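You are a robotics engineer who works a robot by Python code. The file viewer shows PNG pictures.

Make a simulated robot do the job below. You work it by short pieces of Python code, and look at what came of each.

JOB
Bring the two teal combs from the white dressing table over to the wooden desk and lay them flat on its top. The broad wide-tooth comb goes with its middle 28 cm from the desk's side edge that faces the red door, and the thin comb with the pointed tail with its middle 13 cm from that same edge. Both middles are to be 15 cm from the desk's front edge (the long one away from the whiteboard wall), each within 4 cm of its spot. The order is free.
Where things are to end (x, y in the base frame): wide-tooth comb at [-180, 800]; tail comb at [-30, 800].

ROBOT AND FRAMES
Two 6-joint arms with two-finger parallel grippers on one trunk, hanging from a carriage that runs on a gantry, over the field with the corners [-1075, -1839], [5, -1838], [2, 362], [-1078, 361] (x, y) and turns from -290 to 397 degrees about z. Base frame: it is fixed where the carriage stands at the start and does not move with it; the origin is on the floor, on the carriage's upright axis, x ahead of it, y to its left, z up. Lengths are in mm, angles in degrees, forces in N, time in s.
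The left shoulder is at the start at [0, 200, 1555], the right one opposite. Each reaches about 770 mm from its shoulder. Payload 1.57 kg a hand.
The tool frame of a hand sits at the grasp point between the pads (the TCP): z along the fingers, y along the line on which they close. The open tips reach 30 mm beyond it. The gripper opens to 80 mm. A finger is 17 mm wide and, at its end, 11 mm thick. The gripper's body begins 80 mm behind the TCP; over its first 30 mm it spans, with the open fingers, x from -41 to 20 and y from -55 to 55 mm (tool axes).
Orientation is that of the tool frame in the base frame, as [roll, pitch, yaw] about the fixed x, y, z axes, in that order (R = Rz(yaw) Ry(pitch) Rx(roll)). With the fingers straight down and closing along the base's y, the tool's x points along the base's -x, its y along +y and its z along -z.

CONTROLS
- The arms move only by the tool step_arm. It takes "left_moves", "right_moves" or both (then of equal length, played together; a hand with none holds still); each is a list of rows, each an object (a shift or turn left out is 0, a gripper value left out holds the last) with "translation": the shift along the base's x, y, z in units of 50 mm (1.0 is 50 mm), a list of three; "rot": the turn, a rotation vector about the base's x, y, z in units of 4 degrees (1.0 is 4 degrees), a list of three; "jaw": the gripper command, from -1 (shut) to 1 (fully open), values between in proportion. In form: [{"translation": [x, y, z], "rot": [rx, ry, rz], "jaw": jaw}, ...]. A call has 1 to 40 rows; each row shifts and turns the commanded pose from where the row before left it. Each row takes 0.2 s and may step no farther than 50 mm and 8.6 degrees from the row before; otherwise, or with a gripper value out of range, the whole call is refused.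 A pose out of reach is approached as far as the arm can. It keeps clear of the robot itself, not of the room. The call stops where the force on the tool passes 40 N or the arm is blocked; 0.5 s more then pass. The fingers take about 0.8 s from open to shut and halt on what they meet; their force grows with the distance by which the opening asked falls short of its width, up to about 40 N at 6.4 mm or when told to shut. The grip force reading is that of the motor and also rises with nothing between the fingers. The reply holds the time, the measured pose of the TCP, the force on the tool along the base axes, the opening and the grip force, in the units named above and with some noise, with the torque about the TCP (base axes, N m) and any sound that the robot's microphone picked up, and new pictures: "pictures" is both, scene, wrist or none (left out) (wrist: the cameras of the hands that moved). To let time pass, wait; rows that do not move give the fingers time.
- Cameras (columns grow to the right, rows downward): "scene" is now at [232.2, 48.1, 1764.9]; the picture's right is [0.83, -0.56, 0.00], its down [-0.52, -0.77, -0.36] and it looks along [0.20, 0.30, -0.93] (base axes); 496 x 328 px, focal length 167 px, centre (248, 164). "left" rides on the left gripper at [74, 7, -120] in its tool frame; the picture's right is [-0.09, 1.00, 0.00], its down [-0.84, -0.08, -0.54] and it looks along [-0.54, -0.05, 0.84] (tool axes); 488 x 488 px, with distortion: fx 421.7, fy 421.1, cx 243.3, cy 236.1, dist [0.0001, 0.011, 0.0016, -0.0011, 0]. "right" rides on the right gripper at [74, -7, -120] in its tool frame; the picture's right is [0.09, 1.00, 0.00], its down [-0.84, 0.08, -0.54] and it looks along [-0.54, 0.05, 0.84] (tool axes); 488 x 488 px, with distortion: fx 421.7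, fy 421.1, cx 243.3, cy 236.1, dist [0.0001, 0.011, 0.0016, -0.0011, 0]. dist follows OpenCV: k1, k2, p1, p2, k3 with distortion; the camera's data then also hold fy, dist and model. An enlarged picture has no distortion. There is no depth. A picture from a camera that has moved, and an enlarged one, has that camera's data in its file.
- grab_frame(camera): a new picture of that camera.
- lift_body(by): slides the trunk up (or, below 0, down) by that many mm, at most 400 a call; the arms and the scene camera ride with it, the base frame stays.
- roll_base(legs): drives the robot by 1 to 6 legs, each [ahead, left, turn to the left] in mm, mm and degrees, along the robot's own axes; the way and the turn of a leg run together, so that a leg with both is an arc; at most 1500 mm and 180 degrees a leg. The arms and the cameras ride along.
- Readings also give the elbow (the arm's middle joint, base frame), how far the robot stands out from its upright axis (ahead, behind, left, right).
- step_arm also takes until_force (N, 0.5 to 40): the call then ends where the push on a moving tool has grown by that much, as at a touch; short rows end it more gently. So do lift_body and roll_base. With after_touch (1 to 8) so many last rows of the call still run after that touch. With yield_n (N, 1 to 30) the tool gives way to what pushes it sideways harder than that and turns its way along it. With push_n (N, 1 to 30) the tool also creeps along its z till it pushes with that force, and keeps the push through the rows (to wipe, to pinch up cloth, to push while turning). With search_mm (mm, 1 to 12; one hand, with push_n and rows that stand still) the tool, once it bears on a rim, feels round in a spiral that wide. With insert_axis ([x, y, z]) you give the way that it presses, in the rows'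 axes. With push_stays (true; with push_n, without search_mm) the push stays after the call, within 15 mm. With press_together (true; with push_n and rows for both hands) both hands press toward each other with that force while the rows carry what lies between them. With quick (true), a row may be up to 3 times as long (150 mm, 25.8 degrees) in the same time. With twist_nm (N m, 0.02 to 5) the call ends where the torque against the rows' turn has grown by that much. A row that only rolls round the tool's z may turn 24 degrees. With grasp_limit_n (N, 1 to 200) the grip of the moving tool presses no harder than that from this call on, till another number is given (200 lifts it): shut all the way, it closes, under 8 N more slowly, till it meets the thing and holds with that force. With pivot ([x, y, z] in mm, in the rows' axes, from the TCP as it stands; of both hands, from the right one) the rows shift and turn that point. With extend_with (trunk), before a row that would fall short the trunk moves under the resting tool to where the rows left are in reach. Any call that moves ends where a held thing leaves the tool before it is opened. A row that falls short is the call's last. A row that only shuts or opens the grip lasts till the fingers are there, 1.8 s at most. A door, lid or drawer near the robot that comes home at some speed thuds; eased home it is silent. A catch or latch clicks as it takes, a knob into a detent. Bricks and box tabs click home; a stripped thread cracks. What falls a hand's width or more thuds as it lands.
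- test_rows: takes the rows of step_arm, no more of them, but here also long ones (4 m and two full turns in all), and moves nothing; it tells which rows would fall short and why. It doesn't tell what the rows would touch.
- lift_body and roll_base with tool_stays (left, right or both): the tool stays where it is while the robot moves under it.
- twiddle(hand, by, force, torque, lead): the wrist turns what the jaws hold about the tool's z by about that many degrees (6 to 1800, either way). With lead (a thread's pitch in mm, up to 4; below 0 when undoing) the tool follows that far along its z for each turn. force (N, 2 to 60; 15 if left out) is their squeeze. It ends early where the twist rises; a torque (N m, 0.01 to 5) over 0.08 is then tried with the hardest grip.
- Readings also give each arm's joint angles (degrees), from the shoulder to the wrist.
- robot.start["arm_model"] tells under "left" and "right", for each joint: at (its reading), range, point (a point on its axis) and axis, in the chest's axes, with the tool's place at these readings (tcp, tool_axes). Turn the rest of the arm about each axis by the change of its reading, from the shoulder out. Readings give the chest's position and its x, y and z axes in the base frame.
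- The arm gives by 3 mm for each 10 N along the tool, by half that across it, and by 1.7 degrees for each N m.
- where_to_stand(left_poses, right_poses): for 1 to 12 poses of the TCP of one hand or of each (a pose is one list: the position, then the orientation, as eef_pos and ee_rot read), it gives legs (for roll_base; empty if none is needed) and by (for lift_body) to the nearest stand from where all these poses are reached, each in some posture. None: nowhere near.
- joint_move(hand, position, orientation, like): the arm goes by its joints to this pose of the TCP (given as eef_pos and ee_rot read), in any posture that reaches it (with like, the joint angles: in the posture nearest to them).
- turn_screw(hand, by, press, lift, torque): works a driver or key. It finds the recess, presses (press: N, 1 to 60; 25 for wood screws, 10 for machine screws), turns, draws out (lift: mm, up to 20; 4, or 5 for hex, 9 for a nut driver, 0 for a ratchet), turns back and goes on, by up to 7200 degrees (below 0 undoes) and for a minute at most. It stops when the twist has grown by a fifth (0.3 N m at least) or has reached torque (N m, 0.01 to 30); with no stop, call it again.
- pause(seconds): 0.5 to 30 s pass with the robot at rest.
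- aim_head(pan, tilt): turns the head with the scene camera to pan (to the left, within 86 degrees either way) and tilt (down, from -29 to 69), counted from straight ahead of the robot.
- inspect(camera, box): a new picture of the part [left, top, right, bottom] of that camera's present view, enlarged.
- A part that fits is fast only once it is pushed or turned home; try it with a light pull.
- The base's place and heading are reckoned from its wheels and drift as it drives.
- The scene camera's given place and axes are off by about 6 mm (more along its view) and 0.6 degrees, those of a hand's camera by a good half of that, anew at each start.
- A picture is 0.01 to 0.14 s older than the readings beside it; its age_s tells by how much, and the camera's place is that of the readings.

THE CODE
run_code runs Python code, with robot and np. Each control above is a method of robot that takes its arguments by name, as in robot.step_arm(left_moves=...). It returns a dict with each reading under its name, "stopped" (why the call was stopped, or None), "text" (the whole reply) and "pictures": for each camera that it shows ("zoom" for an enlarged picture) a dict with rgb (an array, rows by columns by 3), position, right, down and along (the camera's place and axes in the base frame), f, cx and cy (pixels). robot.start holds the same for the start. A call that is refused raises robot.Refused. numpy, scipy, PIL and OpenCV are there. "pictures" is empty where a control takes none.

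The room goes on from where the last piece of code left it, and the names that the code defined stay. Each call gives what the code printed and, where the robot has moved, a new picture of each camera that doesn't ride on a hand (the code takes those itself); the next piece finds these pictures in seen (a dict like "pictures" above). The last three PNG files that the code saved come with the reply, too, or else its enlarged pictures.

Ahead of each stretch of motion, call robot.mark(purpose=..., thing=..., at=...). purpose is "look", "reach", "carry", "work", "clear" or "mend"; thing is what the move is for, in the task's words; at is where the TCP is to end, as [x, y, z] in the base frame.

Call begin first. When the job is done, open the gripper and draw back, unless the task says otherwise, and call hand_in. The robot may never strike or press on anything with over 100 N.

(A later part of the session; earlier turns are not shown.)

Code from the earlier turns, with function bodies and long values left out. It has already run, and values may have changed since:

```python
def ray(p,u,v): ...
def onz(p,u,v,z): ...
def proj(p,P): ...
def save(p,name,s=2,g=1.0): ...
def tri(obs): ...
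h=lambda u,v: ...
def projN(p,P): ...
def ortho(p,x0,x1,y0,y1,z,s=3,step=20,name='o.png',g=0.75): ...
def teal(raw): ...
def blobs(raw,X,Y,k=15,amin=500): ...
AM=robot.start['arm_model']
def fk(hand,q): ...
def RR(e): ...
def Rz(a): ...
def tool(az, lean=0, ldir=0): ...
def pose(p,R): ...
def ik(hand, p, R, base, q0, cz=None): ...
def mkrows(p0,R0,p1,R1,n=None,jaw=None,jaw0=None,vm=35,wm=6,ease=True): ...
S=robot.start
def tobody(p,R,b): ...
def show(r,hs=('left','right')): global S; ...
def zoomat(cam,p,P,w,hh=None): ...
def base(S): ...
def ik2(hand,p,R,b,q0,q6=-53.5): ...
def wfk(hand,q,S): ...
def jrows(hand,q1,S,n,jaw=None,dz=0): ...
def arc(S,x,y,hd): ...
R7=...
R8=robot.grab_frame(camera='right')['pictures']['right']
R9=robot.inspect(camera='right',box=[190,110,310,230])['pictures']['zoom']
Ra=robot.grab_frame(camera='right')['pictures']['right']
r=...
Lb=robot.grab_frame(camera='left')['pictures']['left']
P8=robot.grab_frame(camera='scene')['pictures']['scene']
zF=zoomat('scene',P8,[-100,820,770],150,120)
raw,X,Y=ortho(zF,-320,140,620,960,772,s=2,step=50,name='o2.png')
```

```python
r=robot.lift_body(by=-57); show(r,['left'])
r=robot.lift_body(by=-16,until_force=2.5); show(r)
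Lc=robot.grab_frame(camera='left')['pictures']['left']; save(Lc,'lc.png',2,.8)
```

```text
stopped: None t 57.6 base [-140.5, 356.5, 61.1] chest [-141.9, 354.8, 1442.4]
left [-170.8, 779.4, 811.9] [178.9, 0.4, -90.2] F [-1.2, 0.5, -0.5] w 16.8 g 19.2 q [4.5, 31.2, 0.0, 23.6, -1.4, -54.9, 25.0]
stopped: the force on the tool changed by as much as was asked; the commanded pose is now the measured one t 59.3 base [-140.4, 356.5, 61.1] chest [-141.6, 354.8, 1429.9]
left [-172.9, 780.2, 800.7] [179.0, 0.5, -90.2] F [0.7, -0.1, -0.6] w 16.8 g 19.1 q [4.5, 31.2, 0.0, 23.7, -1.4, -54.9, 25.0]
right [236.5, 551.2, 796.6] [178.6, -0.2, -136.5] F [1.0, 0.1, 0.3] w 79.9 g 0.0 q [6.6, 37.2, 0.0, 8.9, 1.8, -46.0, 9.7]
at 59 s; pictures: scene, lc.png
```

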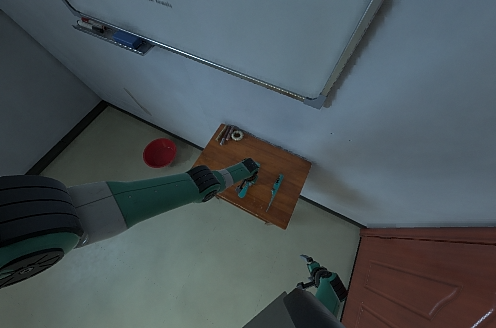

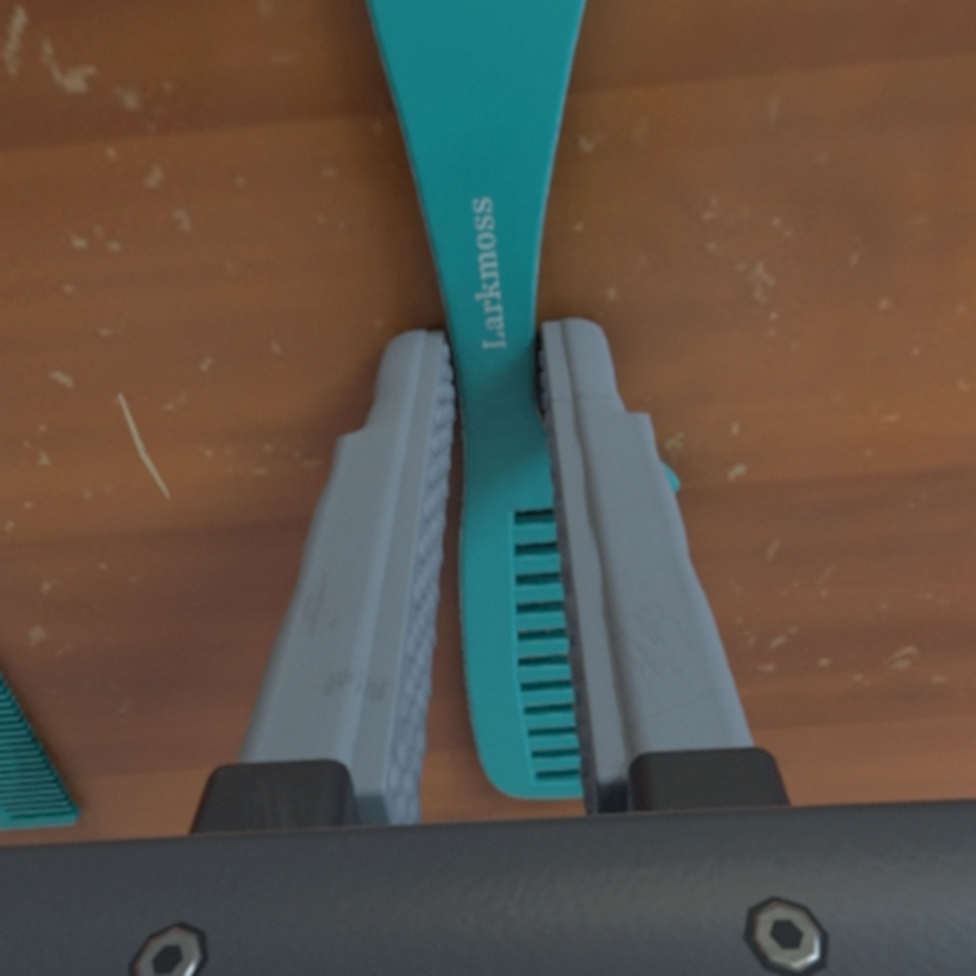

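```python
robot.mark(purpose='clear',thing='wide-tooth comb',at=[-173,780,925])
r=robot.step_arm(left_moves=[{'jaw':0.0}]); show(r,['left'])
if S['left_width']>30:
    r=robot.lift_body(by=125); show(r)
Ld=robot.grab_frame(camera='left')['pictures']['left']; save(Ld,'ld.png',2,.8)
raw,X,Y=ortho(Ld,-320,140,620,960,774,s=2,step=50,name='o2.png'); B=blobs(raw,X,Y,k=9)
rows=jrows('left',np.array(AM['left']['at']),S,9,jaw=1)
print(robot.test_rows(left_moves=rows)['text'])
```

```text
stopped: None t 60.0 base [-140.5, 356.5, 61.1] chest [-141.8, 354.7, 1430.0]
left [-173.2, 780.4, 800.8] [178.9, 0.4, -90.1] F [0.8, 0.7, 0.5] w 40.0 g 0.0 q [4.6, 31.4, 0.0, 23.2, -1.4, -54.7, 25.0]
stopped: None t 61.9 base [-140.5, 356.5, 61.1] chest [-141.5, 354.7, 1554.7]
left [-171.1, 779.0, 924.8] [178.9, 0.4, -90.1] F [-0.2, -0.3, 0.3] w 40.0 g 0.1 q [4.5, 31.1, 0.0, 23.7, -1.4, -54.8, 25.1]
right [237.5, 548.6, 921.1] [178.6, -0.2, -136.5] F [0.8, -0.3, 0.3] w 79.9 g 0.0 q [6.7, 37.0, 0.0, 9.1, 1.8, -46.1, 9.6]
rect [-187.1  813.9] [184.3  50. ] 89.1 centroid [-184.1  829.8]
rect [-35.8 826.5] [152.   28.4] 89.6 centroid [-35.1 838.9]
end [-205.1  651.9  929.5] max step 22.427370767754383 6.077301048111207 minz 890.5290560265747 e [ 0.8 -0.1 -0. ]
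every row is in reach
at 62 s; pictures: scene, ld.png, o2.png
```

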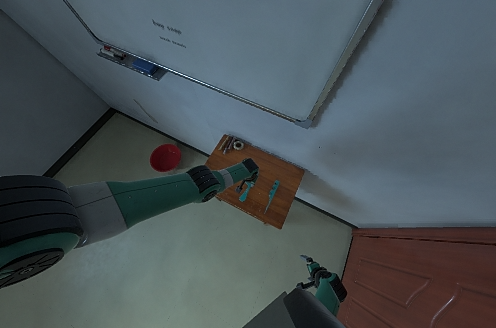

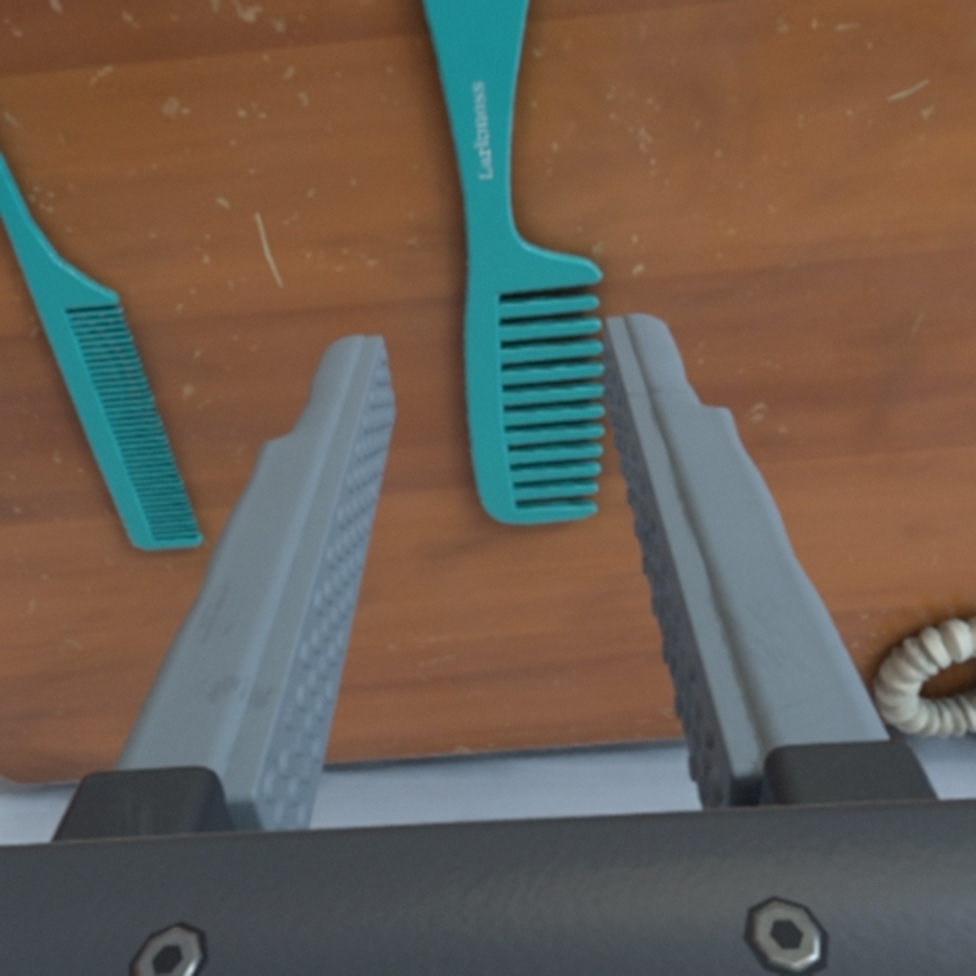

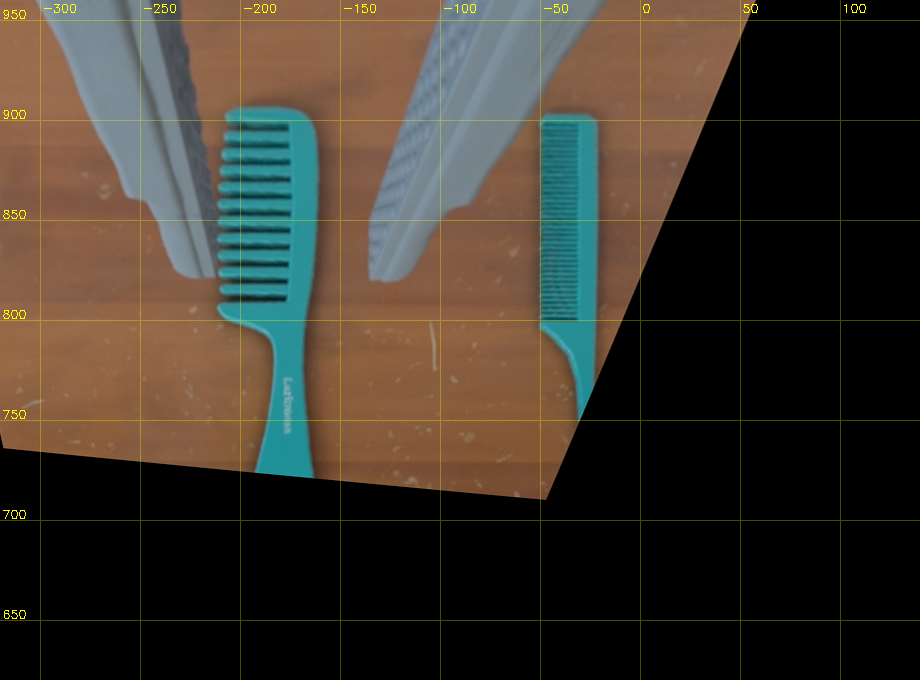

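```python
robot.mark(purpose='clear',thing='wide-tooth comb',at=[-205,652,930])
r=robot.step_arm(left_moves=rows); show(r)
P9=robot.grab_frame(camera='scene')['pictures']['scene']
zG=zoomat('scene',P9,[-150,830,770],130,110); save(zG,'zg.png',2,.8)
raw,X,Y=ortho(zG,-530,140,620,1090,771,s=1.5,step=50,name='o2.png'); B=blobs(raw,X,Y,k=7,amin=300)
```

```text
stopped: None t 64.3 base [-140.5, 356.5, 61.1] chest [-141.5, 354.7, 1554.5]
left [-205.9, 651.4, 930.9] [180.0, 28.6, -118.9] F [0.3, 0.3, -0.5] w 79.7 g 0.1 q [0.2, -21.0, 0.0, 85.5, 0.2, -35.9, -0.2]
right [236.8, 550.2, 920.8] [178.6, -0.2, -136.5] F [0.5, -0.1, -0.5] w 79.9 g 0.1 q [6.7, 37.3, 0.0, 8.6, 1.8, -45.8, 9.5]
rect [-183.1  806.4] [214.   47.1] 89.7 centroid [-180.   821.2]
rect [-32.5 811. ] [200.6  25.7] 89.6 centroid [-30.1 840.2]
rect [-324.6  656. ] [27. 23.] 74.1 centroid [-326.6  659.1]
at 64 s; pictures: scene, zg.png, o2.png
```

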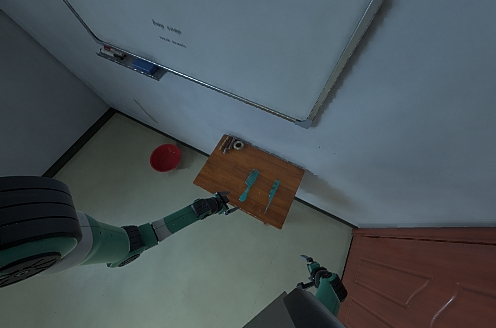

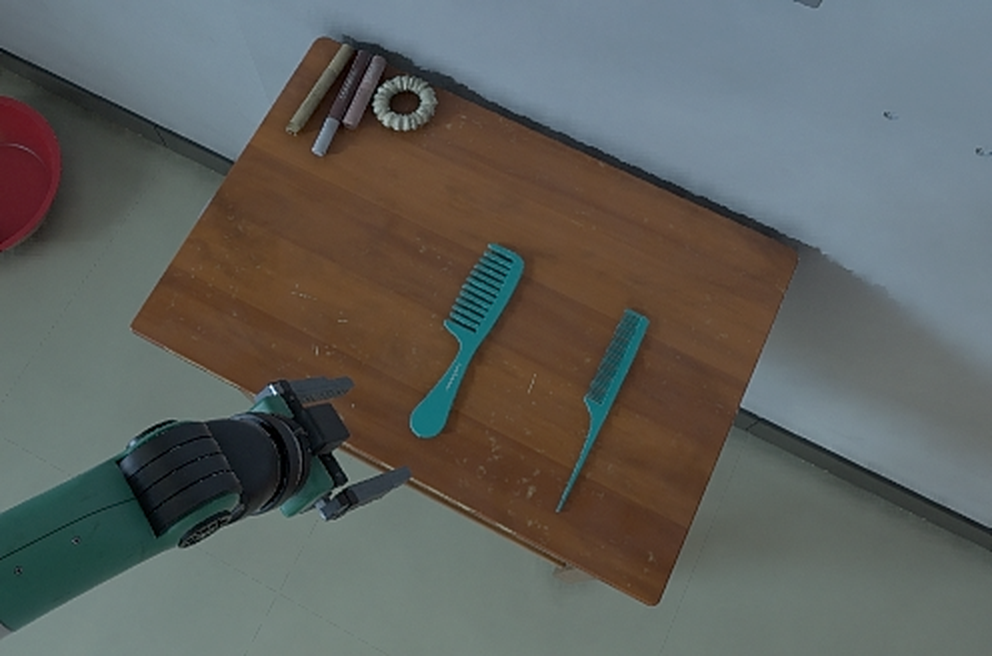

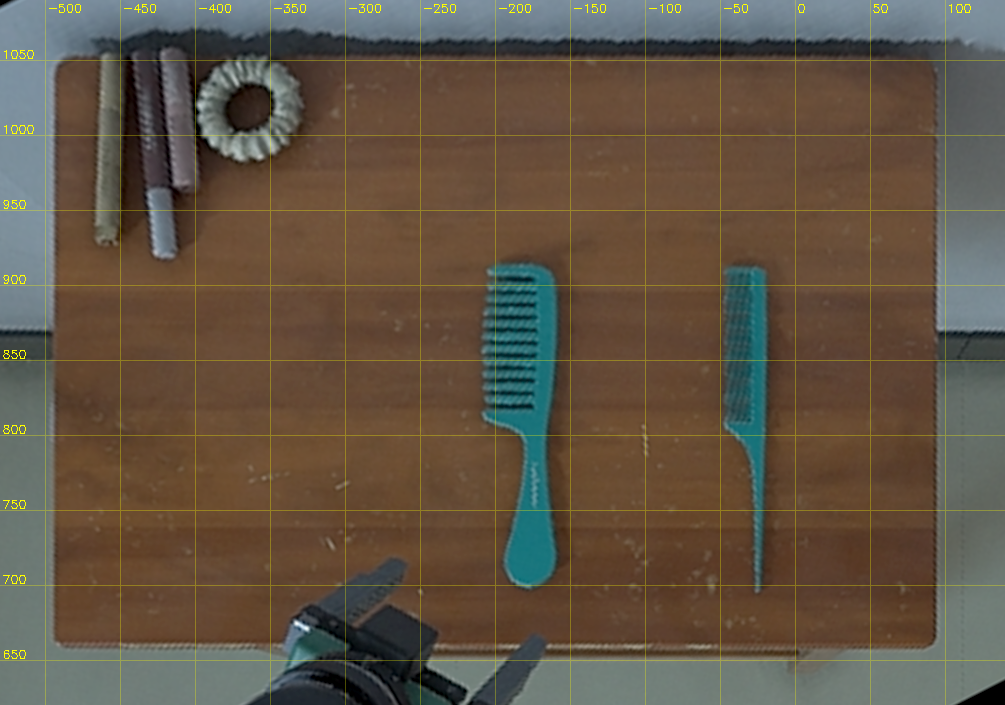

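Request:
hand_in()

```text
Handed in.
```

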